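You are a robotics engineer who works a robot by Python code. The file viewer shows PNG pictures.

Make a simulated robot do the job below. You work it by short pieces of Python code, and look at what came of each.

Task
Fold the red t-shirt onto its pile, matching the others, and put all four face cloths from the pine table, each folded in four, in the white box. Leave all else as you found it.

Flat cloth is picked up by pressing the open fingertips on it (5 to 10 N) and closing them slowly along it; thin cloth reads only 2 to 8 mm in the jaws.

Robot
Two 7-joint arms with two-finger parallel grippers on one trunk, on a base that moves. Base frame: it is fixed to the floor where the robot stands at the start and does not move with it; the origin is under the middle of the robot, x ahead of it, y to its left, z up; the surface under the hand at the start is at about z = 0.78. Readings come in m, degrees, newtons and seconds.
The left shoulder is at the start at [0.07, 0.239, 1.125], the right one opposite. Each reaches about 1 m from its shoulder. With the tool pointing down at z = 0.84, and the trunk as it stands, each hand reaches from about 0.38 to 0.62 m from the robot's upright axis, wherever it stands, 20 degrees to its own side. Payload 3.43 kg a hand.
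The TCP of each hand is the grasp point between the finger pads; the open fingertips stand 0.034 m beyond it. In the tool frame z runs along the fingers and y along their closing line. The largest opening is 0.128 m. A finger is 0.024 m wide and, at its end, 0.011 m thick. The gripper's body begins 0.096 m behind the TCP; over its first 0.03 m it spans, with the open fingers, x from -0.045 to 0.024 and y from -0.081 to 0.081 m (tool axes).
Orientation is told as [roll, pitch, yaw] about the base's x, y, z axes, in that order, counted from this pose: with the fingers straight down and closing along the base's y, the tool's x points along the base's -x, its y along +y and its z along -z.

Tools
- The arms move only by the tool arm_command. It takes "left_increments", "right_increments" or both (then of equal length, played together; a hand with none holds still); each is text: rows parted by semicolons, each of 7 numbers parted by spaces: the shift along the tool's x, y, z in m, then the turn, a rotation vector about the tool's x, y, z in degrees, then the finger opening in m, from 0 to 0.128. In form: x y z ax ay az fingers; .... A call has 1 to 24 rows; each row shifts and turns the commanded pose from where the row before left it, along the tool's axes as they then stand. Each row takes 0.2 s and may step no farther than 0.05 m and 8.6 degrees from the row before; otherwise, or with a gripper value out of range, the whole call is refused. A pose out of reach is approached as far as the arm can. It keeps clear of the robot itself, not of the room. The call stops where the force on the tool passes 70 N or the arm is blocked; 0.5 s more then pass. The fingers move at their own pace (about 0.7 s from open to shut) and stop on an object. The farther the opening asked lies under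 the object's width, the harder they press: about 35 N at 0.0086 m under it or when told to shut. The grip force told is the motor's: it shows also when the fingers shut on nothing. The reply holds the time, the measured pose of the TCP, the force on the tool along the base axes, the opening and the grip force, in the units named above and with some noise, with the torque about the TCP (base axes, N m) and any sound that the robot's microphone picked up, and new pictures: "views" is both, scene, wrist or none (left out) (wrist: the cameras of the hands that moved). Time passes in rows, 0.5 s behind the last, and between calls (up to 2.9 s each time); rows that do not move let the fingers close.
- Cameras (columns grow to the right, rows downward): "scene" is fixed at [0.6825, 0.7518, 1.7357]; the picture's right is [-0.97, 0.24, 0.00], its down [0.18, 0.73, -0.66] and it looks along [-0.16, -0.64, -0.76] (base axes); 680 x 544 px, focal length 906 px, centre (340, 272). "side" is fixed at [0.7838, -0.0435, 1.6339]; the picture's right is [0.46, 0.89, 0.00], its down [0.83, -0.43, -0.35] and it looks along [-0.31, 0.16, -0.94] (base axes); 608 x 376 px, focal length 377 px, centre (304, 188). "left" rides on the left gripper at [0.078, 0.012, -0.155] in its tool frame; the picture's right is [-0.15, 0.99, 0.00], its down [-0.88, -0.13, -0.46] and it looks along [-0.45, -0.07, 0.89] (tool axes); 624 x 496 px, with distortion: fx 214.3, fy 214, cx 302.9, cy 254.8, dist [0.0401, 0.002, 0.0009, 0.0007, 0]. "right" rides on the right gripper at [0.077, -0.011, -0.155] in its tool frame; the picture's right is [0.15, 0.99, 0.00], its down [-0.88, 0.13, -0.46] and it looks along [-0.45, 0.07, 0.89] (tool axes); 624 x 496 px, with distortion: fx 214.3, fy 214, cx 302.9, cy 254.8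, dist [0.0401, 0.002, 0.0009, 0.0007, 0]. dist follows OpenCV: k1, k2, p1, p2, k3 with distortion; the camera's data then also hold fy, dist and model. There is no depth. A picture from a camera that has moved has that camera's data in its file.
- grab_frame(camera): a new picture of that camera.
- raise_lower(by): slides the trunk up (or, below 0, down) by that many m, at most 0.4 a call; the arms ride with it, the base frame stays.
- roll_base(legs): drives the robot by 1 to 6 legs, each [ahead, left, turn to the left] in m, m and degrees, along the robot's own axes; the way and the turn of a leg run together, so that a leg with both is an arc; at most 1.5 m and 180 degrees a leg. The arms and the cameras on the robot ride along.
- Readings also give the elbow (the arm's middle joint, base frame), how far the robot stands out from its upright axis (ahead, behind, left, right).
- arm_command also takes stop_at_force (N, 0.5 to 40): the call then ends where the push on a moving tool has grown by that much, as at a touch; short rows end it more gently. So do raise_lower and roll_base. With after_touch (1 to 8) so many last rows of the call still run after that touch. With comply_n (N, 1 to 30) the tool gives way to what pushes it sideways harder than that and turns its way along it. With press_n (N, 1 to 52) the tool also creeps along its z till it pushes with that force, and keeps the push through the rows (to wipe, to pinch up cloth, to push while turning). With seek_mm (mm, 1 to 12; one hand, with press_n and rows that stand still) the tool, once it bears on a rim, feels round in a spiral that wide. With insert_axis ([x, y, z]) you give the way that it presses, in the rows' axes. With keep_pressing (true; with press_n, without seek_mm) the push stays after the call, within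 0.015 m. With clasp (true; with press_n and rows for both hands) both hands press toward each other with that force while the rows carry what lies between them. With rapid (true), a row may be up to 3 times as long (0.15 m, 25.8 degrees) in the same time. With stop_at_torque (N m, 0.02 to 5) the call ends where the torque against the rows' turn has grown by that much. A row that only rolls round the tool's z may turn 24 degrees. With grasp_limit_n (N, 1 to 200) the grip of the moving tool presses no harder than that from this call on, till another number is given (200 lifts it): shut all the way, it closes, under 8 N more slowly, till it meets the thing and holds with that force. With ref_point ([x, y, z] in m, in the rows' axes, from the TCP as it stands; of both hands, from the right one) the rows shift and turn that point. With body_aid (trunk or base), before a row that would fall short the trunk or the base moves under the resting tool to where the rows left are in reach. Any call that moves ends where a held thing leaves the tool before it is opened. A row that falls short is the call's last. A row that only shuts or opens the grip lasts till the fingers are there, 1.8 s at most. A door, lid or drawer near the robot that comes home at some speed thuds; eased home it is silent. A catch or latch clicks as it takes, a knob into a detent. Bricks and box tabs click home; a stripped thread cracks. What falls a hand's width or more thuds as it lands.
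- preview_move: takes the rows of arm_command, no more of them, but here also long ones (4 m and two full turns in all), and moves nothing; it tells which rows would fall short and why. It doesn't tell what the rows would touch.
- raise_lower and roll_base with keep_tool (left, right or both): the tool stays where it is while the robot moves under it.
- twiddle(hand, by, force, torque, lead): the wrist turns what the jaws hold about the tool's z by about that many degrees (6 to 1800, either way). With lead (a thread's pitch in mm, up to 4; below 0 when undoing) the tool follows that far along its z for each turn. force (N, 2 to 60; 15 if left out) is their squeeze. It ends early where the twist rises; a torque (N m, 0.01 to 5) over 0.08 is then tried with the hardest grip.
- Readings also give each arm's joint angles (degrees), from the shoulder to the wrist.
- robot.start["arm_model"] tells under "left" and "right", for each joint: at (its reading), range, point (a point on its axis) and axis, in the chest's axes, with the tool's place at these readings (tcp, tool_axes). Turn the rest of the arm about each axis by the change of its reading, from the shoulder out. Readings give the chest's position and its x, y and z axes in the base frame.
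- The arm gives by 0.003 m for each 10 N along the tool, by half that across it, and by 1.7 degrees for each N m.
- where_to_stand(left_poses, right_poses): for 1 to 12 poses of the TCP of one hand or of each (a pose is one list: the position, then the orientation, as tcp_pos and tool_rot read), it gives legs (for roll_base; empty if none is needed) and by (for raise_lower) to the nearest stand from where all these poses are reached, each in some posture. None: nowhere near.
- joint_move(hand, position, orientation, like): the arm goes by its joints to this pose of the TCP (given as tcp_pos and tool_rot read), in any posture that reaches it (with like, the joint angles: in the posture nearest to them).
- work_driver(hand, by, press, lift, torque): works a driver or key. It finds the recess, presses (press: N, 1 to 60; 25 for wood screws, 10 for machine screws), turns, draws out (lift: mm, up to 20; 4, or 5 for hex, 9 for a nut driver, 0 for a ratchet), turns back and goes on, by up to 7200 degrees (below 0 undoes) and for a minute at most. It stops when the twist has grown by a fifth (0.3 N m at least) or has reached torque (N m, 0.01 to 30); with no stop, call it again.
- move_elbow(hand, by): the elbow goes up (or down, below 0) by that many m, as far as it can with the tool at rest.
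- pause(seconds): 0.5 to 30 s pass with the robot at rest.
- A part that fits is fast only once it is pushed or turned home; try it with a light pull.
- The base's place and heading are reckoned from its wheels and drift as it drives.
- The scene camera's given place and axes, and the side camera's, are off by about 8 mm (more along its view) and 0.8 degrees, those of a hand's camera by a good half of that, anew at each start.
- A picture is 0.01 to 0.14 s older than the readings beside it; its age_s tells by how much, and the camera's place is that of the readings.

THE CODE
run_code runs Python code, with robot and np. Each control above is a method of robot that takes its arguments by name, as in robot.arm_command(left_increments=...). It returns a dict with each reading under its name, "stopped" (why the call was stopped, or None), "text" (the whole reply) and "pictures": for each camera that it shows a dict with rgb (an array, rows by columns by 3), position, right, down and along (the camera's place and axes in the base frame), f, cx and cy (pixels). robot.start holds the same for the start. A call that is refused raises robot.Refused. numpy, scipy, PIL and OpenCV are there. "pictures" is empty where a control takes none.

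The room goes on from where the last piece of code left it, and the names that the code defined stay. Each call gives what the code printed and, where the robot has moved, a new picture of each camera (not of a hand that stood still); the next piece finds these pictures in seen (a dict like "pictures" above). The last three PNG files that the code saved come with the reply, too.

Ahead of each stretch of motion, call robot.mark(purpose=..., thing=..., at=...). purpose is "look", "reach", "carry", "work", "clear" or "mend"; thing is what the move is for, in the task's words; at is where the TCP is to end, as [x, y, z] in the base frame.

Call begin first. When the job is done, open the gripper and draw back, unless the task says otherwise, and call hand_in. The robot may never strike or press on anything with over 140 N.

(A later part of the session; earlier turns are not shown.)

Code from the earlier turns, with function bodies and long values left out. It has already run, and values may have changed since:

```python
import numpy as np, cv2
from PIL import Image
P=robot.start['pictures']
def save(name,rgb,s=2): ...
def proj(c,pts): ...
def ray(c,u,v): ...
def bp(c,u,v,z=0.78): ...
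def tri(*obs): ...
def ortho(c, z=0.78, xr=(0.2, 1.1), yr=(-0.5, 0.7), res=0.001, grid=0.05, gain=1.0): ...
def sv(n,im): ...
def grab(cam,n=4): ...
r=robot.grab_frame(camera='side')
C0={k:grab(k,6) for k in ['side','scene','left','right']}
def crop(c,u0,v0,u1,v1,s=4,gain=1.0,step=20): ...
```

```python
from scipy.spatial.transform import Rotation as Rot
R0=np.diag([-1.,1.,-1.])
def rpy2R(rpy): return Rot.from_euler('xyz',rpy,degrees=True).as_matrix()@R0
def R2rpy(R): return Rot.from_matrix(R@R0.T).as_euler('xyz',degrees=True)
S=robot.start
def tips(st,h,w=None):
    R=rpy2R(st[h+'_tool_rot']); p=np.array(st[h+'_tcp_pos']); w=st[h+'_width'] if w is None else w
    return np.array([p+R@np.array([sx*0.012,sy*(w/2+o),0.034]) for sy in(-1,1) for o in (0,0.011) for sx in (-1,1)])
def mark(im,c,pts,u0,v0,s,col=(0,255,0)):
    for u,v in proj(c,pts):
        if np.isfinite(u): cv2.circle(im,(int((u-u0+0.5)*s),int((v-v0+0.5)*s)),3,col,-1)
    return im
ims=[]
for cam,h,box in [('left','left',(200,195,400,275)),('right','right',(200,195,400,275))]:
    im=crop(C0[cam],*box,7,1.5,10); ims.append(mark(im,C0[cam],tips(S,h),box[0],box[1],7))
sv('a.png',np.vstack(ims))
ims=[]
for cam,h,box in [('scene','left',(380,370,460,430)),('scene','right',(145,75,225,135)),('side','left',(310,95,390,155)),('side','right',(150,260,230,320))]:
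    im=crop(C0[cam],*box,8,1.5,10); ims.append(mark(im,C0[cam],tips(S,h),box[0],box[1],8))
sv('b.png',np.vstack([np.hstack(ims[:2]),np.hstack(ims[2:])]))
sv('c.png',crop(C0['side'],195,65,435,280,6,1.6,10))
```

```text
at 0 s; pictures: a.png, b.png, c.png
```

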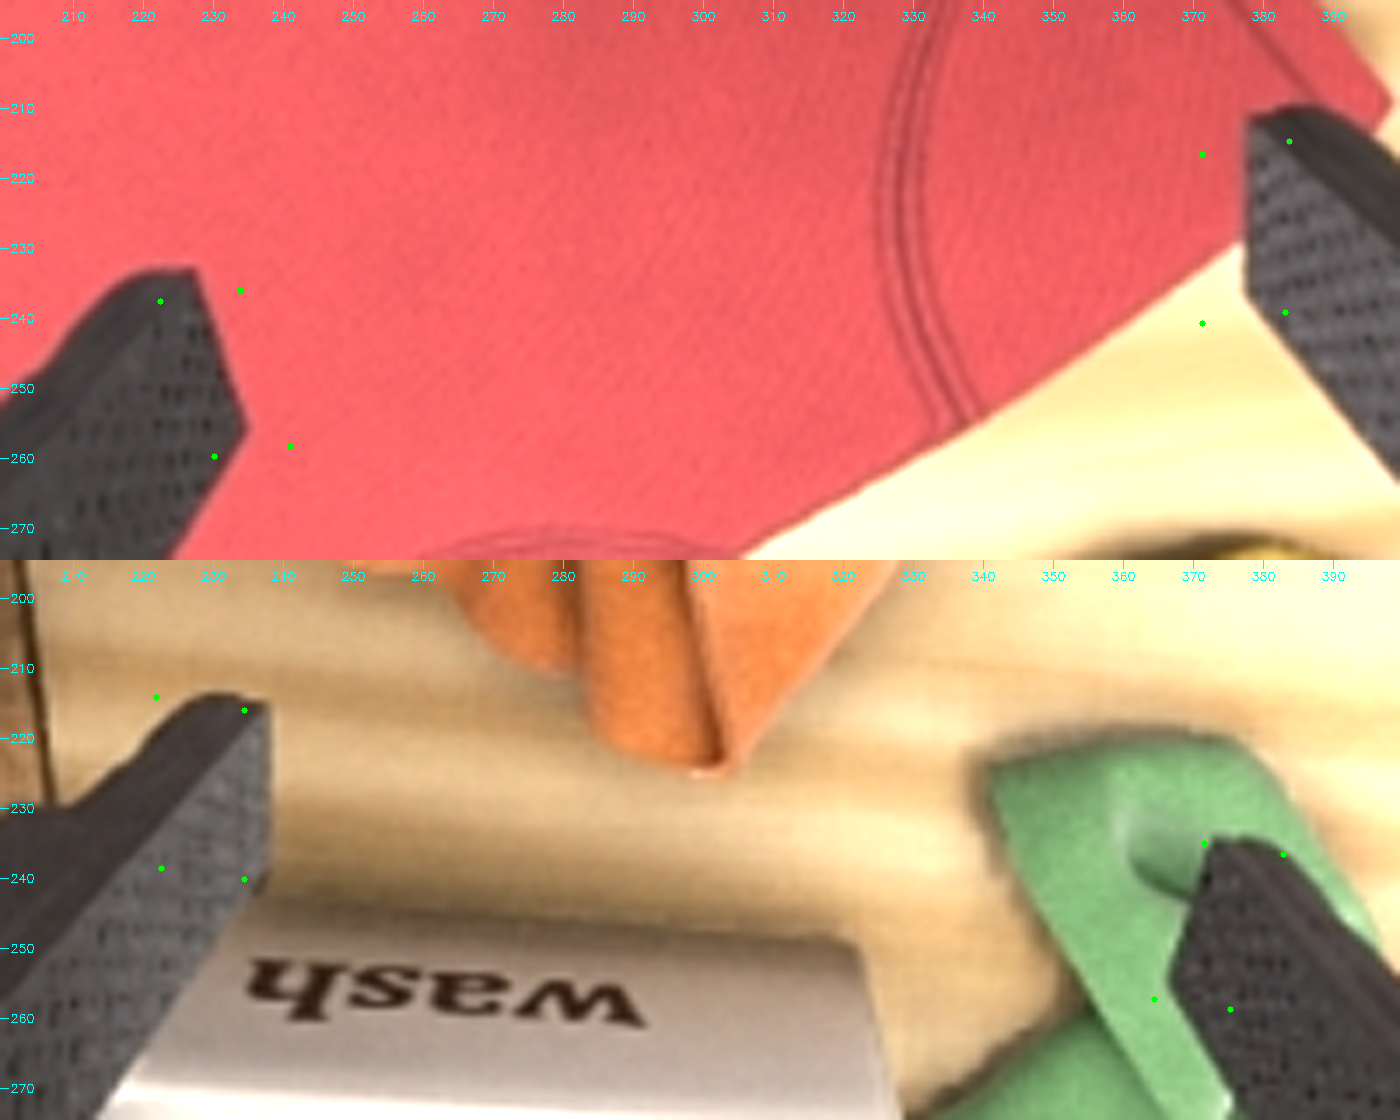

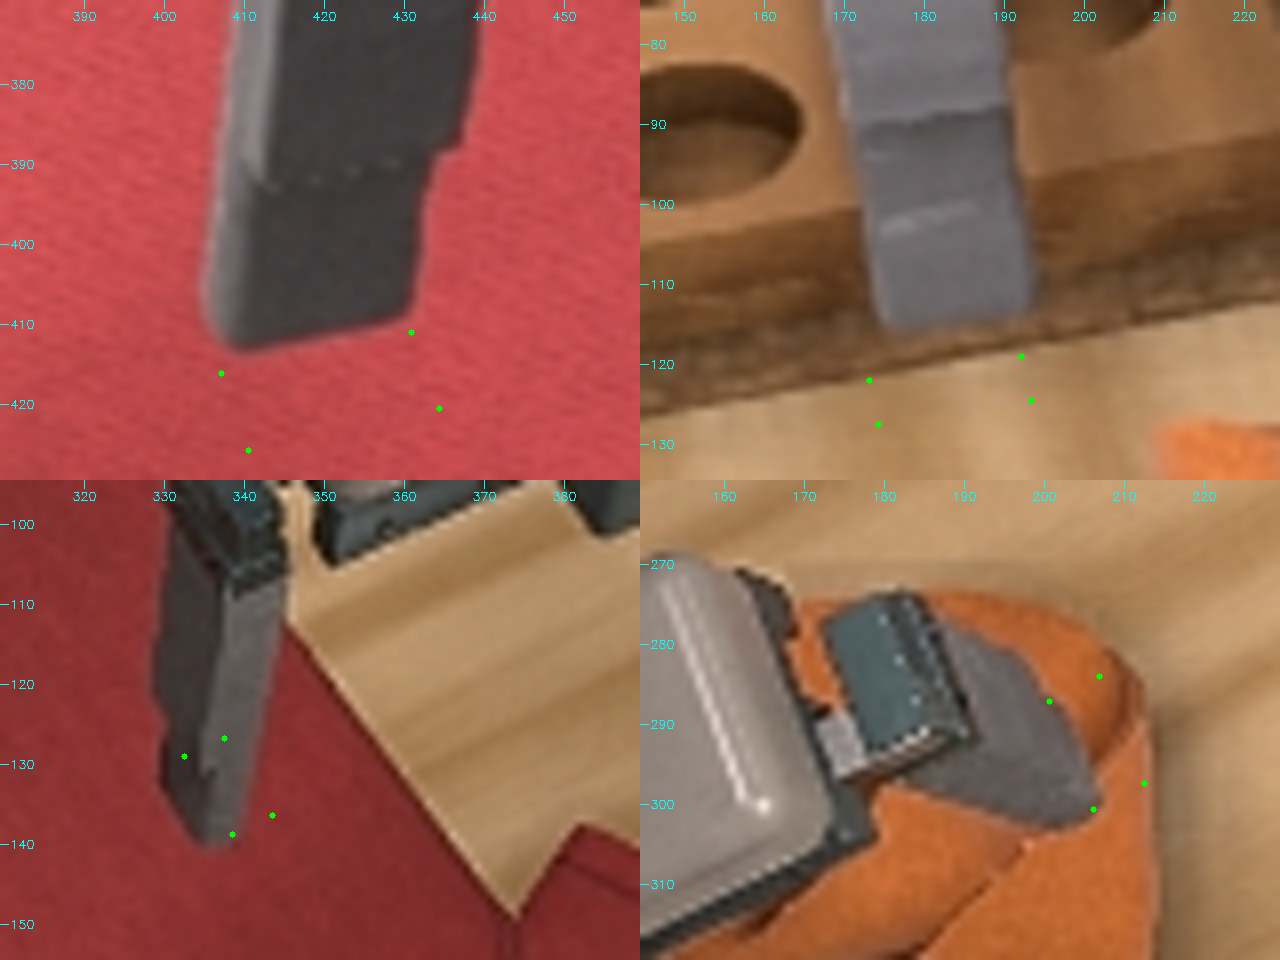

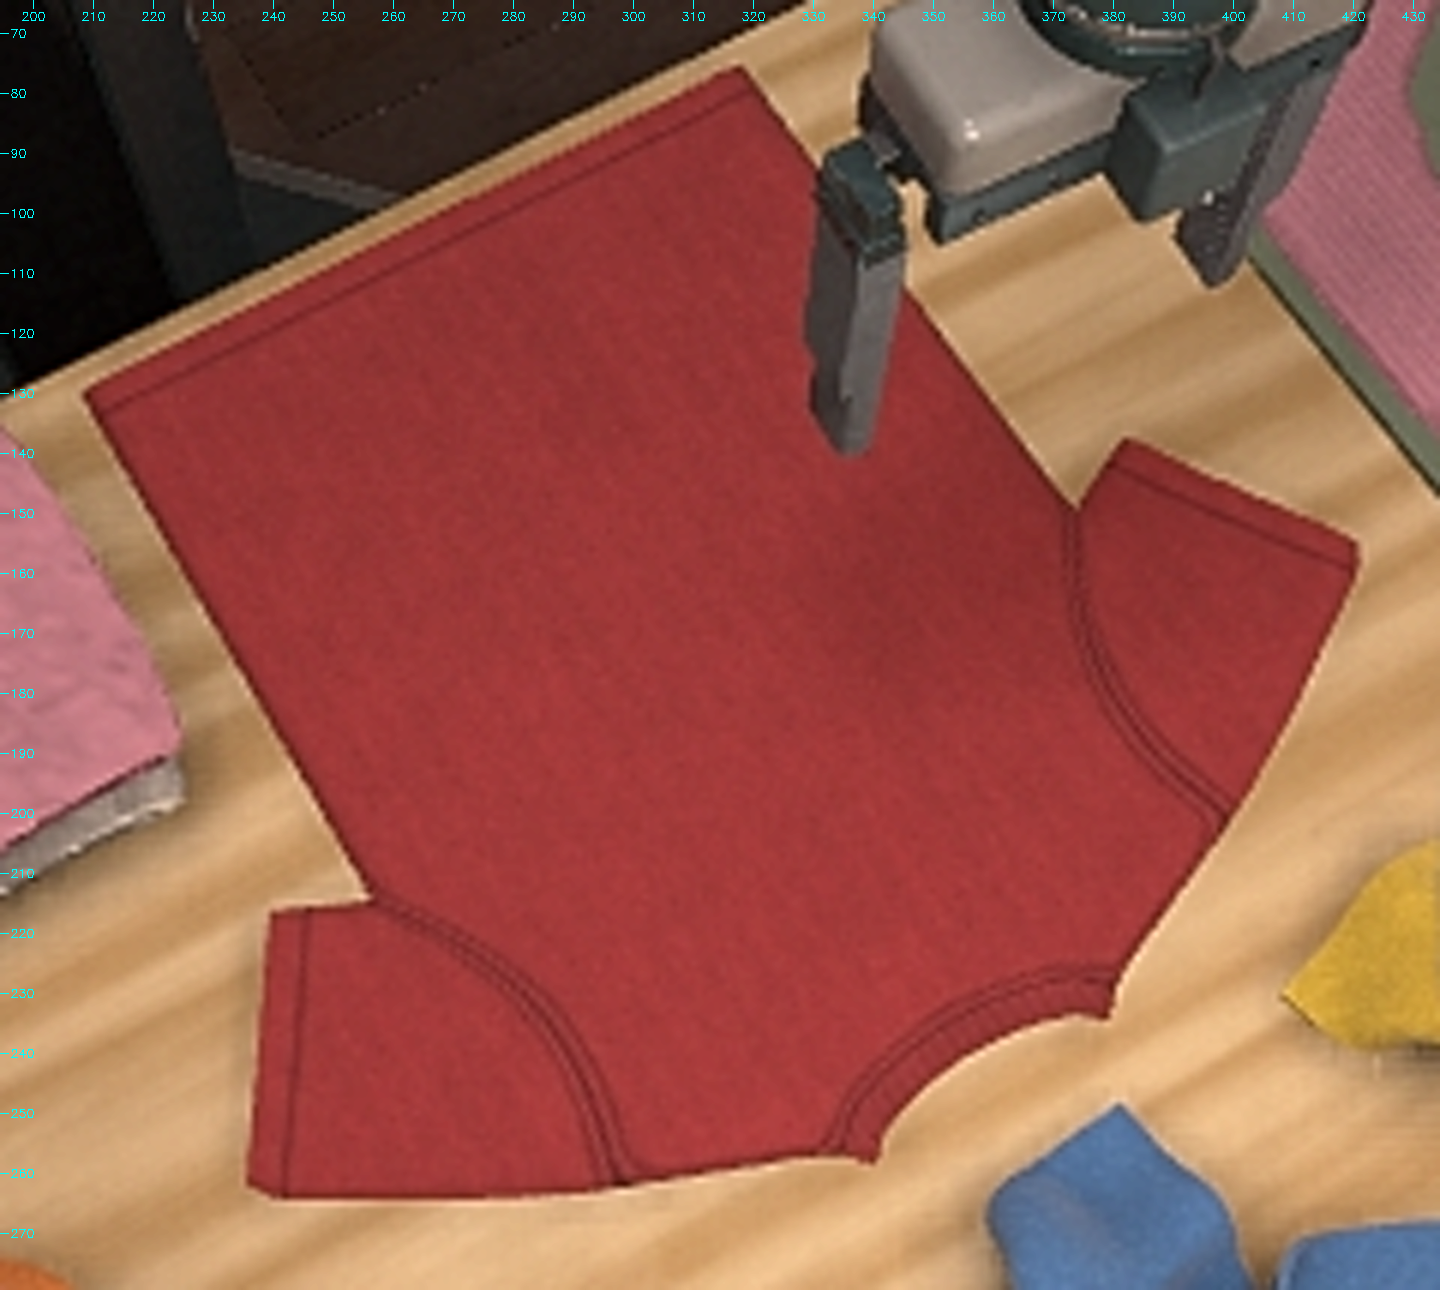

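```python
from scipy.optimize import least_squares
obs={'side':dict(hemR=(208.3,130.0),hemL=(317.8,75.3),pitL=(374,149.8),slL=(382,137.3),stL=(420.8,155.3),cL=(379.3,234.5),cR=(340.5,258.5),stR=(235.5,262.2),slR=(239.7,216.5),pitR=(256.8,214.3),ye=(408,230.3),bl=(381.2,248.3)),
'left':dict(pitL=(341.2,177.8),slL=(363.3,162.8),stL=(398.7,208.3),cL=(299.5,280.3),cR=(251.2,289.1),stR=(130.8,261.6),slR=(130.8,213.3),pitR=(157,217),ye=(330.8,285.3),bl=(294.9,292.4),og=(7.4,250.3)),
'right':dict(slR=(434.5,96.2),stR=(380.8,160.2),pitR=(451.8,110.8),cR=(468.2,229.5),cL=(523.2,233.5),bl=(507.8,245.5),ye=(548.2,247.5),og=(269.8,98.2)),
'scene':dict(stR=(260.5,248),slR=(333,261.5),pitR=(330.5,285.5),cR=(212,385),cL=(230,458),pitL=(416,500.5),slL=(438,525),bl=(203,453.5),ye=(219.5,512),og=(273.5,151.5))}
TL=tips(S,'left'); TR=tips(S,'right')
# order: sy=-1:(inner x-,inner x+,outer x-,outer x+), sy=+1: same
known=[('left',TL[1],(227.4,232.7),0.8),('left',TL[0],(234.8,256),0.8),('left',TL[5],(377.3,211),0.8),('left',TL[4],(377.3,236.5),0.8),
('right',TR[1],(238,215),0.8),('right',TR[0],(238,239.5),0.8),('right',TR[5],(372,234.5),0.8),('right',TR[4],(366.3,255),0.8),
('scene',TL[6],(408,416),2.5),('scene',TL[7],(431.5,411),2.5),('scene',TR[6],(174.5,118),2.5),('scene',TR[7],(194,115),2.5),
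('side',TL[2],(334,141.5),1.5),('side',TL[0],(339,139.5),1.5),('side',TR[6],(207.5,301),1.5)]
def corr(c,d):
    c=dict(c); A=np.stack([c['right'],c['down'],c['along']],1)
    U,_,Vt=np.linalg.svd(A); A=U@Vt
    c['position']=c['position']+A@d[:3]; A=A@Rot.from_rotvec(d[3:]).as_matrix()
    c['right'],c['down'],c['along']=A.T; return c
cams=['side','scene','left','right']; names=sorted({n for o in obs.values() for n in o})
def unpack(x): return {k:x[6*i:6*i+6] for i,k in enumerate(cams)}, x[24], {n:x[25+3*i:28+3*i] for i,n in enumerate(names)}
def res(x):
    D,z0,Q=unpack(x); r=[]
    for k in cams:
        c=corr(C0[k],D[k]); s=1 if k in('side','scene') else 0.6
        r+=list(D[k]/(s*np.array([.006,.006,.014,.01,.01,.01])))
        for n,uv in obs[k].items(): r+=list((proj(c,Q[n])-uv)/0.6)
    for k,p,uv,sg in known: r+=list((proj(corr(C0[k],D[k]),p)-uv)/sg)
    for n in names: r.append((Q[n][2]-z0)/(0.005 if n in('ye','bl','og') else 0.0003))
    r.append((z0-0.782)/0.004)
    return np.array(r)
x0=np.r_[np.zeros(24),0.78,np.concatenate([bp(C0[[k for k in cams if n in obs[k]][0]],*obs[[k for k in cams if n in obs[k]][0]][n]) for n in names])]
sol=least_squares(res,x0); D,z0,Q=unpack(sol.x)
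np.set_printoptions(precision=4,suppress=True,linewidth=160)
print('rms',np.sqrt(np.mean(sol.fun**2)),'z0',z0)
for k in cams: print(k,D[k][:3],np.degrees(D[k][3:]))
for n in names: print(n,Q[n])
K0={k:corr(C0[k],D[k]) for k in cams}
# pile corners
print('pink far-left',tri((K0['side'],224.3,188.5),(K0['left'],91,173),(K0['right'],471,22)))
print('pink far-right',tri((K0['side'],150,233),(K0['right'],318,20)))
print('grey far-left',tri((K0['side'],225,198),(K0['left'],102,181),(K0['right'],449,41)))
```

```text
rms 0.6421115256234019 z0 0.7822032640711156
side [ 0.0047 -0.0024  0.0031] [ 0.2018  0.232  -0.0546]
scene [0.0034 0.007  0.0018] [-0.2823 -0.1303 -0.3032]
left [-0.0004  0.0005  0.0161] [-0.4704  0.1841  0.1807]
right [-0.0042  0.0009 -0.0045] [-0.1329  0.4973  0.2075]
bl [0.7087 0.2022 0.7822]
cL [0.6792 0.2157 0.7822]
cR [0.6853 0.1092 0.7821]
hemL [0.2231 0.299  0.7822]
hemR [ 0.2438 -0.03    0.7822]
og [ 0.5282 -0.2983  0.7824]
pitL [0.4844 0.318  0.7822]
pitR [ 0.505  -0.0144  0.782 ]
slL [0.4679 0.353  0.7823]
slR [ 0.4914 -0.0525  0.7825]
stL [0.5528 0.4141 0.7822]
stR [ 0.5849 -0.1033  0.7822]
ye [0.7014 0.2802 0.7824]
pink far-left (array([ 0.4235, -0.0547,  0.8105]), [0.0015802695338657212, 0.0007755007212232901, 0.0016590568779202186])
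pink far-right (array([ 0.4518, -0.2406,  0.8266]), [0.0005808524033500778, 0.0005808524033501416])
grey far-left (array([ 0.4361, -0.0635,  0.7904]), [0.00113556520802639, 0.0004762646262079538, 0.0008715886767394788])
at 0 s; pictures: none, as the robot has not moved
```

```python
def G(cam,n=3): return corr(grab(cam,n),D[cam])
sv('a.png',ortho(K0['side'],z=0.82,xr=(0.2,0.5),yr=(-0.32,0.02),res=0.0004,grid=0.02,gain=1.5))
AM=S['arm_model']
def fk(h,q,chest=None,full=False):
    m=AM[h]; R=np.eye(3); t=np.zeros(3); pts=[]; axs=[]
    for i in range(7):
        a=np.array(m['axis'][i]); a=a/np.linalg.norm(a); p=np.array(m['point'][i])
        pts.append(R@p+t); axs.append(R@a)
        Ri=Rot.from_rotvec(a*np.radians(q[i]-m['at'][i])).as_matrix()
        t=R@(p-Ri@p)+t; R=R@Ri
    p=R@np.array(m['tcp'])+t; Rt=R@np.array(m['tool_axes']).T
    if full: return p,Rt,np.array(pts),np.array(axs)
    return p,Rt
for h in('left','right'):
    p,Rt,pts,axs=fk(h,AM[h]['at'],full=True)
    print(h,np.linalg.norm(pts[3]-pts[1]),np.linalg.norm(pts[5]-pts[3]),np.linalg.norm(p-pts[5]))
def ik(h,p,R,q0,iters=150):
    lo,hi=np.array(AM[h]['range']).T; q=np.array(q0,float)
    for it in range(iters):
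        pp,RR,pts,axs=fk(h,q,full=True)
        e=np.r_[p-pp,0.3*Rot.from_matrix(R@RR.T).as_rotvec()]
        if np.linalg.norm(e)<3e-4: return q,True
        J=np.vstack([np.cross(axs,pp-pts).T,0.3*axs.T])
        dq=J.T@np.linalg.solve(J@J.T+1e-4*np.eye(6),e)
        dq*=min(1,0.25/np.abs(dq).max())
        q=np.clip(q+np.degrees(dq),lo+3,hi-3)
    return q,False
ch=np.array(S['chest position'])
for h,sg in(('left',1),('right',-1)):
    print(h)
    for x in np.arange(0.9,0.15,-0.05):
        row=''
        for y in np.arange(0.5,-0.51,-0.1):
            q,ok=ik(h,np.array([x,y,0.815])-ch,R0,AM[h]['at']); row+=' #' if ok else ' .'
        print('%.2f'%x,row)
print(robot.preview_move(left_increments='-0.25 0 0.2 0 0 0 0.1')['text'])
print(robot.preview_move(left_increments='0.24 0.03 0.2 0 0 0 0.1')['text'])
print(robot.preview_move(right_increments='0.40 0.5 0.2 0 0 0 0.1')['text'])
```

```text
left 0.4296805790351712 0.3381768472264179 0.236005444852444
right 0.42973462741557145 0.33814896125820054 0.2360068854927754
left
0.90  . . . . . . . . . . .
0.85  . . . . . . . . . . .
0.80  . # # # # . . . . . .
0.75  # # # # # # # . . . .
0.70  # # # # # # # . . . .
0.65  # # # # # # # # . . .
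0.60  # # # # # # # # . . .
0.55  # # # # # # # # . . .
0.50  # # # # # # # # . . .
0.45  # # # # # # # # . . .
0.40  # # # # # # # # . . .
0.35  # # . . . # # # . . .
0.30  # . . . . # # # . . .
0.25  . . . . . . # . . . .
0.20  . . . . . . # . . . .
right
0.90  . . . . . . . . . . .
0.85  . . . . . . . . . . .
0.80  . . . . . . # # # . .
0.75  . . . . # # # # # # .
0.70  . . . . # # # # # # #
0.65  . . . # # # # # # # #
0.60  . . . # # # # # # # #
0.55  . . . # # # # # # # #
0.50  . . . # # # # # # # #
0.45  . . . # # # # # # # #
0.40  . . . # # # # # # # #
0.35  . . . # # # . . . # #
0.30  . . . # # # . . . . #
0.25  . . . . # . . . . . .
0.20  . . . . # . . . . . .
every row is in reach
left hand would fall short: row 1 (row 1: joint 4 at its end (1 is at the shoulder); short by 0.162 m and 0.0 degrees; the last pose is in reach with the trunk moved by 0.2 m; with body_aid the robot looks for a place from which the rows are in reach)
right hand would fall short: row 1 (row 1: the arm would meet the robot's body; short by 0.026 m and 0.0 degrees; no clear posture reaches the last pose from here; it does with the base 0.0 m ahead and 0.1 to the left; it does with the tool turned by [0.0, 15.0, 0.0] degrees about the base axes; with body_aid the robot looks for a place from which the rows are in reach)
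at 0 s; pictures: scene, side, a.png
```

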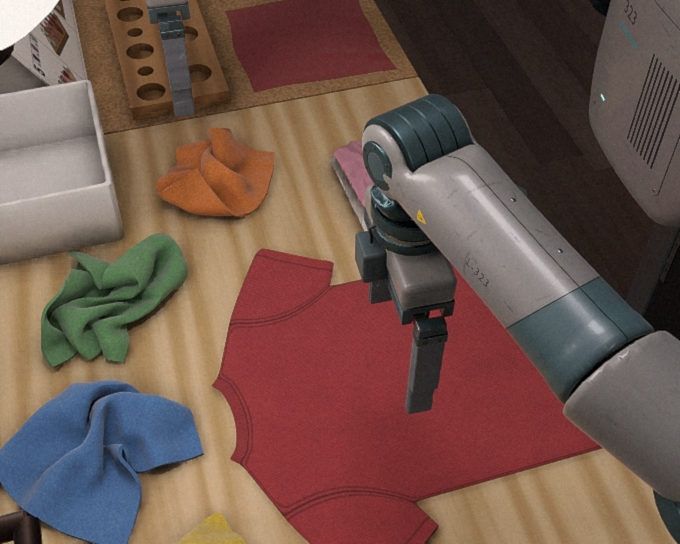

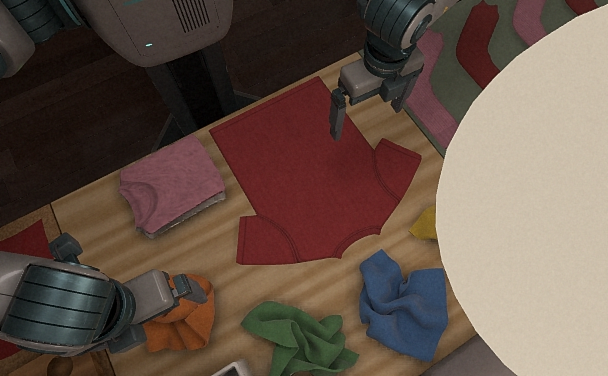

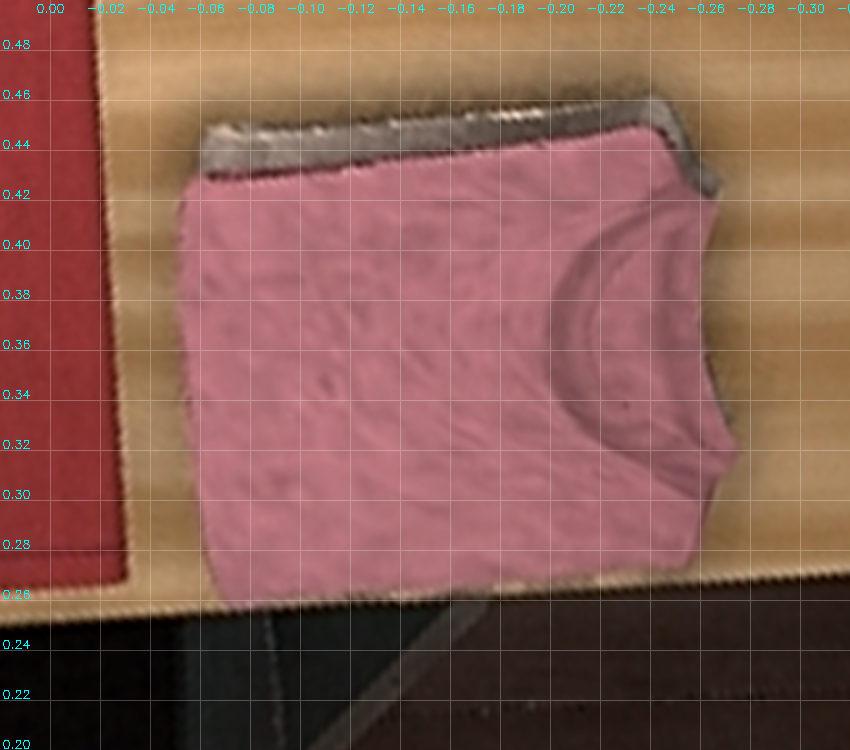

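```python
sv('a.png',np.hstack([crop(C0['scene'],0,0,130,130,5,1.0),crop(C0['scene'],0,414,130,544,5,1.8)]))
sv('b.png',np.hstack([crop(C0['right'],484,250,624,450,4,1.3),crop(C0['left'],400,180,624,380,4,1.3)]))
# lamp rim fit
im=C0['side']['rgb'].astype(int); m=((im.min(2)>160)).astype(np.uint8); m[:,:420]=0
ct=max(cv2.findContours(m,0,1)[0],key=len)[:,0]; ct=ct[(ct[:,0]<604)&(ct[:,1]<372)&(ct[:,1]>3)][::10]
im=C0['scene']['rgb'].astype(int); m=((im.min(2)>215)).astype(np.uint8); m[:,80:]=0; m[80:]=0
ct2=max(cv2.findContours(m,0,1)[0],key=len)[:,0]; ct2=ct2[(ct2[:,0]>2)&(ct2[:,1]>2)][::4]
def rr(x):
    return np.array([np.linalg.norm(bp(K0['side'],*p,z=x[2])[:2]-x[:2])-x[3] for p in ct.astype(float)]+[np.linalg.norm(bp(K0['scene'],*p,z=x[2])[:2]-x[:2])-x[3] for p in ct2.astype(float)])
s=least_squares(rr,[0.82,0.2,1.4,0.13]); print('lamp rim',s.x,np.abs(s.fun).max())
for z in (0.78,0.9,1.0,1.1,1.2,1.3,1.4): print(z,bp(K0['scene'],30,520,z))
# box
print('box near-left top',tri((K0['scene'],109,185),(K0['right'],327.5,277),(K0['side'],243,360)))
print('box near-left bottom',bp(K0['scene'],123,237),bp(K0['right'],322,249))
for z in (0.86,0.87,0.88): print('box near-right top',z,bp(K0['scene'],90,81,z))
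```

```text
lamp rim [0.8517 0.1884 1.4395 0.1579] 0.008196957587860543
0.78 [0.9091 0.2384 0.78  ]
0.9 [0.8802 0.3039 0.9   ]
1.0 [0.8561 0.3584 1.    ]
1.1 [0.832 0.413 1.1  ]
1.2 [0.8079 0.4676 1.2   ]
1.3 [0.7838 0.5221 1.3   ]
1.4 [0.7597 0.5767 1.4   ]
box near-left top (array([ 0.7735, -0.1639,  0.8844]), [0.0047627299493321566, 0.005979128535628833, 0.009189229317958982])
box near-left bottom [ 0.7716 -0.1721  0.78  ] [ 0.7695 -0.1705  0.78  ]
box near-right top 0.86 [ 0.7855 -0.4368  0.86  ]
box near-right top 0.87 [ 0.7843 -0.423   0.87  ]
box near-right top 0.88 [ 0.7831 -0.4093  0.88  ]
at 0 s; pictures: a.png, b.png
```

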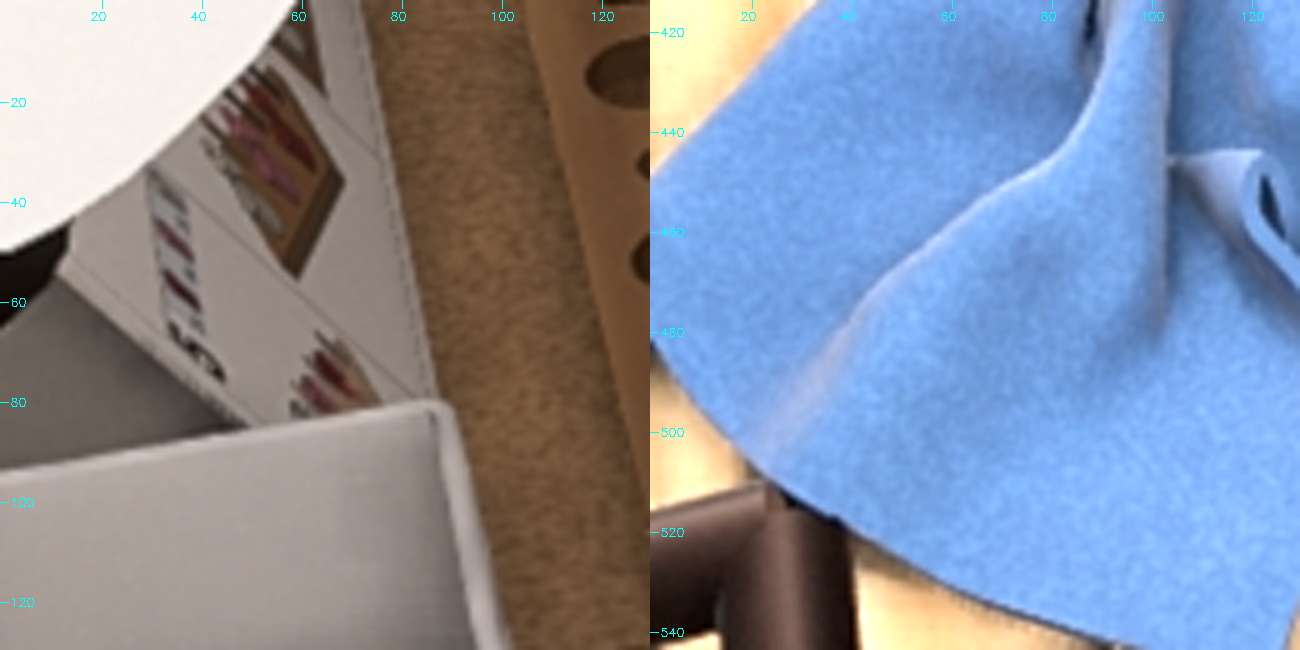

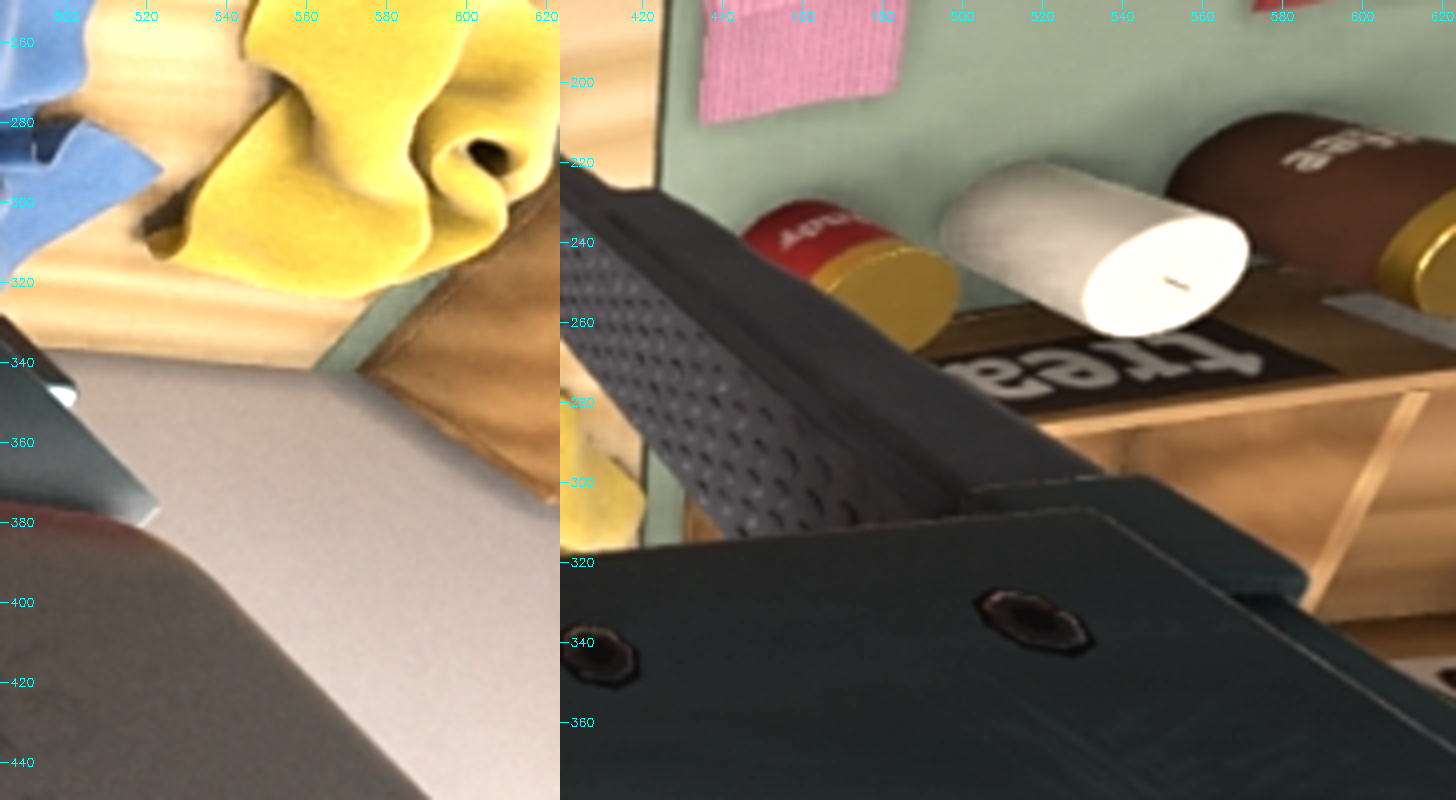

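```python
from scipy.spatial.transform import Slerp
from scipy.interpolate import PchipInterpolator, CubicSpline
ZT=0.780; TIP=0.034
ST=dict(S)
def upd(r):
    for k,v in r.items():
        if k not in('pictures',): ST[k]=v
    return r
def pose(h): return np.array(ST[h+'_tcp_pos'],float), rpy2R(ST[h+'_tool_rot'])
def Rz(a): return Rot.from_euler('z',a,degrees=True).as_matrix()
def ori(yaw,lean_dir=0,lean=0):
    # tool down with that yaw; then the hand leans (wrist goes) toward heading lean_dir by lean degrees
    ax=np.array([-np.sin(np.radians(lean_dir)),np.cos(np.radians(lean_dir)),0])
    return Rot.from_rotvec(ax*np.radians(lean)).as_matrix()@Rz(yaw)@R0
def tcp_of(tip,R): return np.asarray(tip,float)-TIP*R[:,2]
def tip_of(h): p,R=pose(h); return p+TIP*R[:,2]
SO=np.array([0.2335,0.1345]); SA=3.57
def sh(u,v,z=0): 
    a=np.radians(SA); return np.array([SO[0]+u*np.cos(a)-v*np.sin(a),SO[1]+u*np.sin(a)+v*np.cos(a),ZT+z])
def side_fold(sg,u,vin,f,tilt,n=12,hk=0.85,zend=0.016):
    r=vin-f; out=[]
    for t in np.linspace(0,1,n+1):
        a=np.pi*t
        v=f+r*np.cos(a); z=0.002+hk*r*np.sin(a)+zend*min(1,2*t)
        out.append((sh(u,sg*v,z),ori(SA,SA-sg*90,tilt*np.clip((t-0.2)/0.8,0,1))))
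    return out
def seg_d(a,b,c,d):
    t=np.linspace(0,1,12); A=a+np.outer(t,b-a); B=c+np.outer(t,d-c)
    return np.linalg.norm(A[:,None]-B[None],axis=2).min()
def trial(bx,by,dz,paths,hd=0):
    chs=np.array([bx,by,1.1242+dz]); Rb=Rz(hd); q={h:AM[h]['at'] for h in paths}; ok=True; md=9
    for i in range(len(paths['left'])):
        L={}
        for h in paths:
            tip,R=paths[h][i]; q[h],o=ik(h,Rb.T@(tcp_of(tip,R)-chs),Rb.T@R,q[h]); ok&=o
            p,_,pts,_=fk(h,q[h],full=True); L[h]=[pts[1],pts[3],pts[5],p]
        if not ok: return False,0
        md=min(md,min(seg_d(L['left'][a],L['left'][a+1],L['right'][b],L['right'][b+1]) for a in(1,2) for b in (1,2)))
    return ok,md
for sg in(1,-1):
  for farh in('left','right'):
    nearh='right' if farh=='left' else 'left'
    paths={farh:side_fold(sg,0.331,0.221,0.089,35,4),nearh:side_fold(sg,0.03,0.127,0.089,35,4)}
    for dz in(0,):
      print(sg,'far',farh,[ (bx,by,round(trial(bx,by,dz,paths)[1],2)) for bx in(-0.06,-0.1,-0.14) for by in (0.05,0.14,0.23)])
def pl(path): return [list(tcp_of(t,R))+list(R2rpy(R)) for t,R in path]
print(robot.where_to_stand(left_poses=pl(side_fold(1,0.331,0.221,0.089,35,2)+side_fold(-1,0.03,0.127,0.089,35,2)),right_poses=pl(side_fold(1,0.03,0.127,0.089,35,2)+side_fold(-1,0.331,0.221,0.089,35,2))))
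```

```text
1 far left [(-0.06, 0.05, np.float64(0.24)), (-0.06, 0.14, 0), (-0.06, 0.23, 0), (-0.1, 0.05, np.float64(0.22)), (-0.1, 0.14, np.float64(0.19)), (-0.1, 0.23, 0), (-0.14, 0.05, np.float64(0.17)), (-0.14, 0.14, 0), (-0.14, 0.23, 0)]
1 far right [(-0.06, 0.05, 0), (-0.06, 0.14, 0), (-0.06, 0.23, np.float64(0.2)), (-0.1, 0.05, 0), (-0.1, 0.14, 0), (-0.1, 0.23, np.float64(0.2)), (-0.14, 0.05, 0), (-0.14, 0.14, 0), (-0.14, 0.23, np.float64(0.16))]
-1 far left [(-0.06, 0.05, np.float64(0.24)), (-0.06, 0.14, 0), (-0.06, 0.23, 0), (-0.1, 0.05, np.float64(0.21)), (-0.1, 0.14, 0), (-0.1, 0.23, 0), (-0.14, 0.05, np.float64(0.16)), (-0.14, 0.14, 0), (-0.14, 0.23, 0)]
-1 far right [(-0.06, 0.05, 0), (-0.06, 0.14, 0), (-0.06, 0.23, np.float64(0.2)), (-0.1, 0.05, 0), (-0.1, 0.14, 0), (-0.1, 0.23, np.float64(0.21)), (-0.14, 0.05, 0), (-0.14, 0.14, 0), (-0.14, 0.23, np.float64(0.17))]
{'stopped': None, 'text': 'legs: [[0.075, 0.075, 0.0], [0.0, 0.0, 15.0]]\nby: 0.2', 'legs': [[0.075, 0.075, 0.0], [0.0, 0.0, 15.0]], 'by': 0.2, 'pictures': {}}
at 0 s; pictures: scene, side
```

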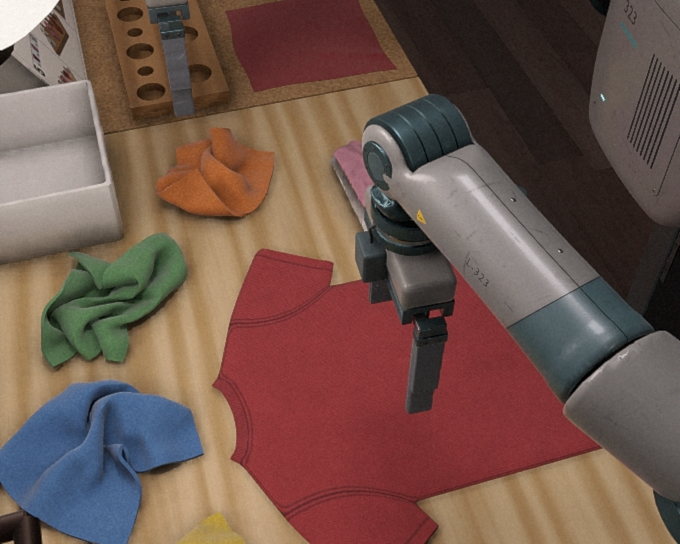

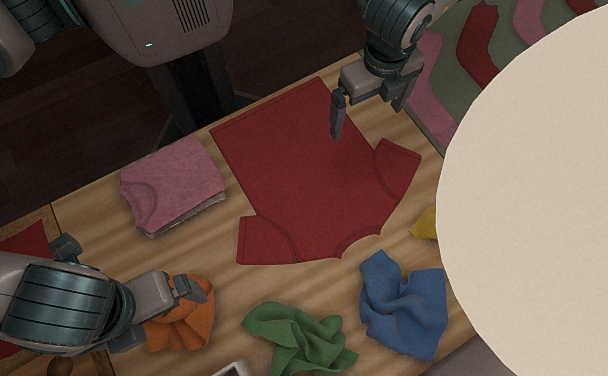

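```python
def rows_from(p,R,seq):
    out=[]
    for (p2,R2,w) in seq:
        d=R.T@(p2-p); rv=np.degrees(Rot.from_matrix(R.T@R2).as_rotvec())
        out.append('%.5f %.5f %.5f %.3f %.3f %.3f %.4f'%(*d,*rv,w)); p,R=p2,R2
    return '; '.join(out)
def preview(off=(0,0,0),**paths):
    kw={h+'_increments':rows_from(*pose(h),[(tcp_of(a[0],a[1])-np.array(off),a[1],0.03) for a in ps]) for h,ps in paths.items()}
    return robot.preview_move(**kw)['text']
up=lambda a,dz=0.08:(a[0]+[0,0,dz],a[1])
def both(sg): 
    F=side_fold(sg,0.331,0.221,0.089,35,6); N=side_fold(sg,0.03,0.127,0.089,35,6)
    return [up(F[0])]+F+[up(F[-1])],[up(N[0])]+N+[up(N[-1])]
F1,N1=both(1); F2,N2=both(-1)
for off in [(-0.10,0.05,0),(-0.12,0.07,0),(-0.14,0.05,0),(-0.12,0.03,0),(-0.12,0.07,0.08)]:
    print(off,preview(off,left=F1+F2,right=N1+N2))
```

```text
(-0.1, 0.05, 0) every row is in reach
(-0.12, 0.07, 0) every row is in reach
(-0.14, 0.05, 0) every row is in reach
(-0.12, 0.03, 0) every row is in reach
(-0.12, 0.07, 0.08) every row is in reach
at 0 s; pictures: scene, side
```

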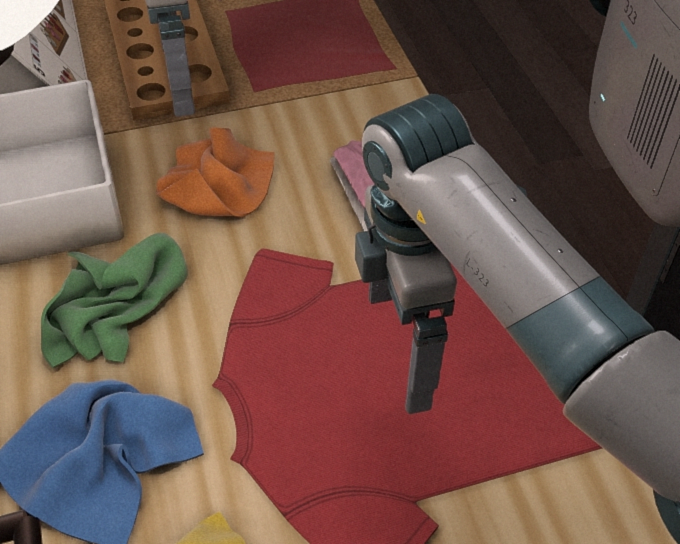

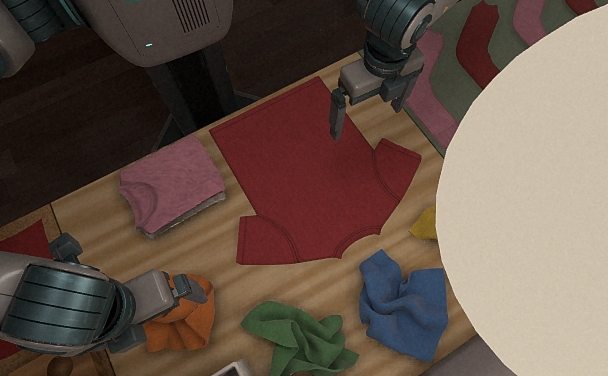

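```python
def dense(h,wps,m=400,ts=None):
    p,R=pose(h); T=[p+TIP*R[:,2]]+[np.asarray(a[0],float) for a in wps]; Rs=[R]+[a[1] for a in wps]
    W=[WC[h]]
    for a in wps: W.append(a[2] if len(a)>2 and a[2] is not None else W[-1])
    k=np.arange(len(T)) if ts is None else ts; t=np.linspace(k[0],k[-1],m)
    return PchipInterpolator(k,np.array(T))(t), Slerp(k,Rot.from_matrix(Rs))(t), np.interp(t,k,W)
WC={'left':0.128,'right':0.128}
def plan(step=0.035,ang=7,ease=True,n=None,**paths):
    # waypoint parameter: by the longest chord of either hand
    N=len(next(iter(paths.values()))); seg=np.full(N,1e-3)
    for h,w in paths.items():
        p,R=pose(h); T=[p+TIP*R[:,2]]+[np.asarray(a[0],float) for a in w]; Rs=[R]+[a[1] for a in w]
        for i in range(N): seg[i]=max(seg[i],np.linalg.norm(T[i+1]-T[i])/step,np.degrees(Rot.from_matrix(Rs[i].T@Rs[i+1]).magnitude())/ang)
    ts=np.r_[0,np.cumsum(seg)]
    Dn={h:dense(h,w,ts=ts) for h,w in paths.items()}; m=400; c=np.full(m-1,1e-6)
    for h,(T,Rs,W) in Dn.items():
        Pp=T-TIP*Rs.as_matrix()[:,:,2]
        c=np.maximum(c,np.maximum(np.linalg.norm(np.diff(Pp,axis=0),axis=1)/step,np.degrees((Rs[:-1].inv()*Rs[1:]).magnitude())/ang))
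    s=np.r_[0,np.cumsum(c)]
    if n is None: n=max(2,int(np.ceil(s[-1]+(1.5 if ease else 0))))
    wt=np.ones(n)
    if ease and n>=4: wt[0]=0.5; wt[-1]=0.35; wt[-2]=0.7
    tgt=np.cumsum(wt)/wt.sum()*s[-1]; idx=np.interp(tgt,s,np.arange(m)); out={}
    for h,(T,Rs,W) in Dn.items():
        Tt=np.stack([np.interp(idx,np.arange(m),T[:,j]) for j in range(3)],1); Rr=Slerp(np.arange(m),Rs)(np.clip(idx,0,m-1)).as_matrix(); Ww=np.interp(idx,np.arange(m),W)
        out[h]=[(tcp_of(Tt[i],Rr[i]),Rr[i],Ww[i]) for i in range(n)]
    return out
def brief(r,hs=('left','right')):
    s='t=%.1f stopped=%s'%(r['clock'],r['stopped'])
    for h in hs: s+='\n %s tip %s rot %s F %s w %.4f g %.0f'%(h,tip_of(h),np.array(ST[h+'_tool_rot']),np.array(ST[h+'_force']),ST[h+'_width'],ST[h+'_gripper_force'])
    print(s)
def play(seqs,check=True,**kw):
    n=len(next(iter(seqs.values()))); k=int(np.ceil(n/24)); cuts=np.linspace(0,n,k+1).round().astype(int)
    for a,b in zip(cuts[:-1],cuts[1:]):
        inc={h+'_increments':rows_from(*pose(h),s[a:b]) for h,s in seqs.items()}
        if check:
            t=robot.preview_move(**inc)['text']
            if 'every row is in reach' not in t: print('PREVIEW:',t); raise RuntimeError('out of reach')
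        r=upd(robot.arm_command(**inc,**kw))
        for h,s in seqs.items(): WC[h]=s[b-1][2]
        if r['stopped']: break
    brief(r,list(seqs)); return r
def go(step=0.035,ang=7,n=None,ease=True,check=True,opts={},**paths): return play(plan(step,ang,ease,n,**paths),check,**opts)
W0=0.030
gF=sh(0.331,0.259-0.008-W0/2,0.0); gN=sh(0.03,0.165-0.008-W0/2,0.0)
robot.mark(purpose='reach',thing='red t-shirt, left sleeve and hem',at=list(gF+[0,0,TIP]))
r=upd(robot.roll_base(legs=[[-0.12,0.05,0]])); print(r['text'])
Rs_=ori(SA)
r=go(step=0.04,left=[(gF+[-0.03,-0.02,0.14],Rs_,0.06),(gF+[0,0,0.05],Rs_,W0)],right=[(gN+[0.05,-0.12,0.14],Rs_,0.06),(gN+[0,0,0.05],Rs_,W0)])
print(r['text'])
```

```text
clock: 2.0
left_tcp_pos: [0.3788, 0.3004, 1.0186]
left_tool_rot: [-0.1, 0.2, 0.1]
left_force: [-0.4, 0.2, -0.3]
left_ft_torque: [-0.05, -0.1, 0.0]
left_width: 0.128
left_gripper_force: 0.1
left_joint angles: [105.7, 51.4, -87.6, 121.0, 106.0, -97.3, 70.9]
left_elbow: [0.235, 0.604, 1.205]
right_tcp_pos: [0.5432, -0.1779, 1.0299]
right_tool_rot: [0.0, 0.1, 0.0]
right_force: [0.4, -0.1, 0.0]
right_ft_torque: [0.02, 0.06, 0.02]
right_width: 0.128
right_gripper_force: 0.1
right_joint angles: [105.2, 36.5, -92.2, 87.2, -78.2, 97.4, -128.7]
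right_elbow: [0.305, -0.418, 1.219]
trunk travel left (down, up): [-0.605, 0.335]
robot x, y, heading: [-0.1169, 0.0527, 0.1]
stands out: [0.72, 0.3, 0.62, 0.54]
chest position: [-0.1115, 0.0504, 1.1242]
chest axes: [[1.0, 0.0, -0.0047], [0.0, 1.0, -0.0002], [0.0047, 0.0002, 1.0]]
t=6.9 stopped=None
 left tip [0.5487 0.3908 0.8324] rot [ 0.2 -0.2  3.7] F [0.2 0.8 0.2] w 0.0290 g 0
 right tip [0.2535 0.2777 0.8315] rot [-0.1  0.   3.6] F [ 0.2  0.2 -0.5] w 0.0290 g 0
clock: 6.9
left_tcp_pos: [0.5486, 0.3907, 0.8664]
left_tool_rot: [0.2, -0.2, 3.7]
left_force: [0.2, 0.8, 0.2]
left_ft_torque: [-0.15, 0.02, 0.0]
left_width: 0.029
left_gripper_force: 0.0
left_joint angles: [90.5, 47.3, -93.7, 88.2, 89.9, -86.6, 44.6]
left_elbow: [0.268, 0.582, 1.126]
right_tcp_pos: [0.2535, 0.2778, 0.8655]
right_tool_rot: [-0.1, 0.0, 3.6]
right_force: [0.2, 0.2, -0.5]
right_ft_torque: [-0.03, 0.04, 0.01]
right_width: 0.029
right_gripper_force: 0.1
right_joint angles: [96.5, -16.1, -98.4, 98.9, -85.5, 79.0, -69.5]
right_elbow: [0.354, -0.04, 1.166]
left joints allow a turn about the tool's z of: [210.0, -120.0]
right joints allow a turn about the tool's z of: [240.0, -100.0]
trunk travel left (down, up): [-0.605, 0.335]
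robot x, y, heading: [-0.1169, 0.0527, 0.1]
stands out: [0.72, 0.3, 0.61, 0.31]
chest position: [-0.1118, 0.0528, 1.1245]
chest axes: [[1.0, -0.0001, -0.0043], [0.0001, 1.0, -0.0023], [0.0043, 0.0023, 1.0]]
at 7 s; pictures: scene, right, left, side
```

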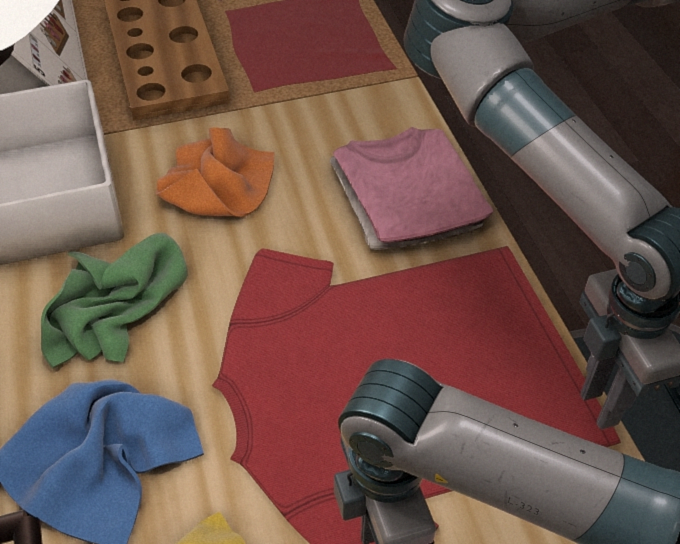

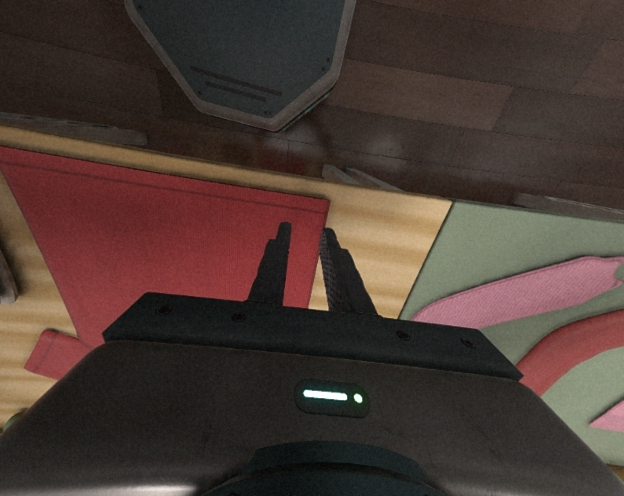

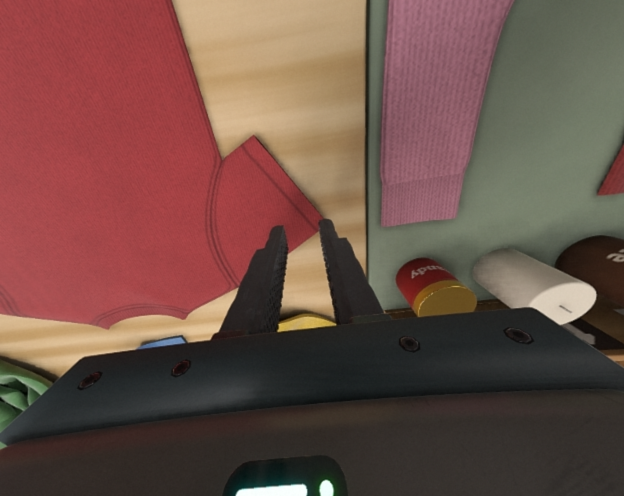

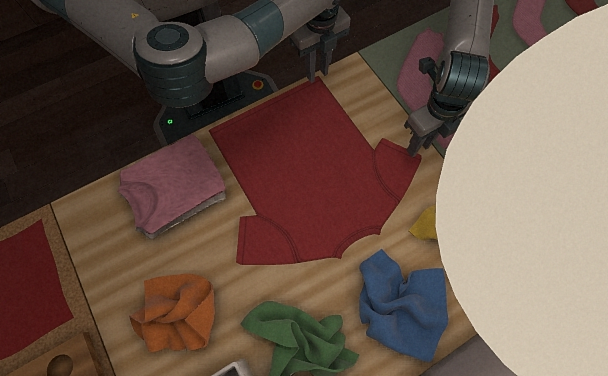

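```python
def foot(im,xr,yr,res,tip,R,w,col=(0,255,0)):
    for sy in(-1,1):
        q=[tip+R@np.array([a,sy*(w/2+b),0]) for a,b in[(-.012,0),(.012,0),(.012,.009),(-.012,.009)]]
        cv2.polylines(im,[np.array([[(yr[1]-p[1])/res,(xr[1]-p[0])/res] for p in q]).round().astype(np.int32)],True,col,1)
    return im
def local(c,ctr,half=0.1,z=0.782,res=0.0003,feet=[],gain=1.3,grid=0.02):
    xr=(ctr[0]-half,ctr[0]+half); yr=(ctr[1]-half,ctr[1]+half)
    im=ortho(c,z,xr,yr,res,grid,gain)
    for f in feet: foot(im,xr,yr,res,*f)
    return im[:int(2*half/res)-1,:int(2*half/res)-1]
cl,cr=G('left'),G('right')
sv('a.png',np.hstack([local(cl,gF,feet=[(gF,Rs_,W0)]),local(cr,gN,feet=[(gN,Rs_,W0)],gain=1.7)]))
print('left cam: slL',bp(cl,254,134.5,0.782),Q['slL'],'pit',bp(cl,222,158.5,0.782),Q['pitL'],'cR',bp(cl,107,329,0.782),Q['cL'])
print('right cam: hemL',bp(cr,329.5,199.5,0.782),Q['hemL'])
```

```text
left cam: slL [0.4685 0.3541 0.782 ] [0.4679 0.353  0.7823] pit [0.4855 0.3202 0.782 ] [0.4844 0.318  0.7822] cR [0.6854 0.1102 0.782 ] [0.6792 0.2157 0.7822]
right cam: hemL [0.2237 0.3003 0.782 ] [0.2231 0.299  0.7822]
at 7 s; pictures: a.png
```

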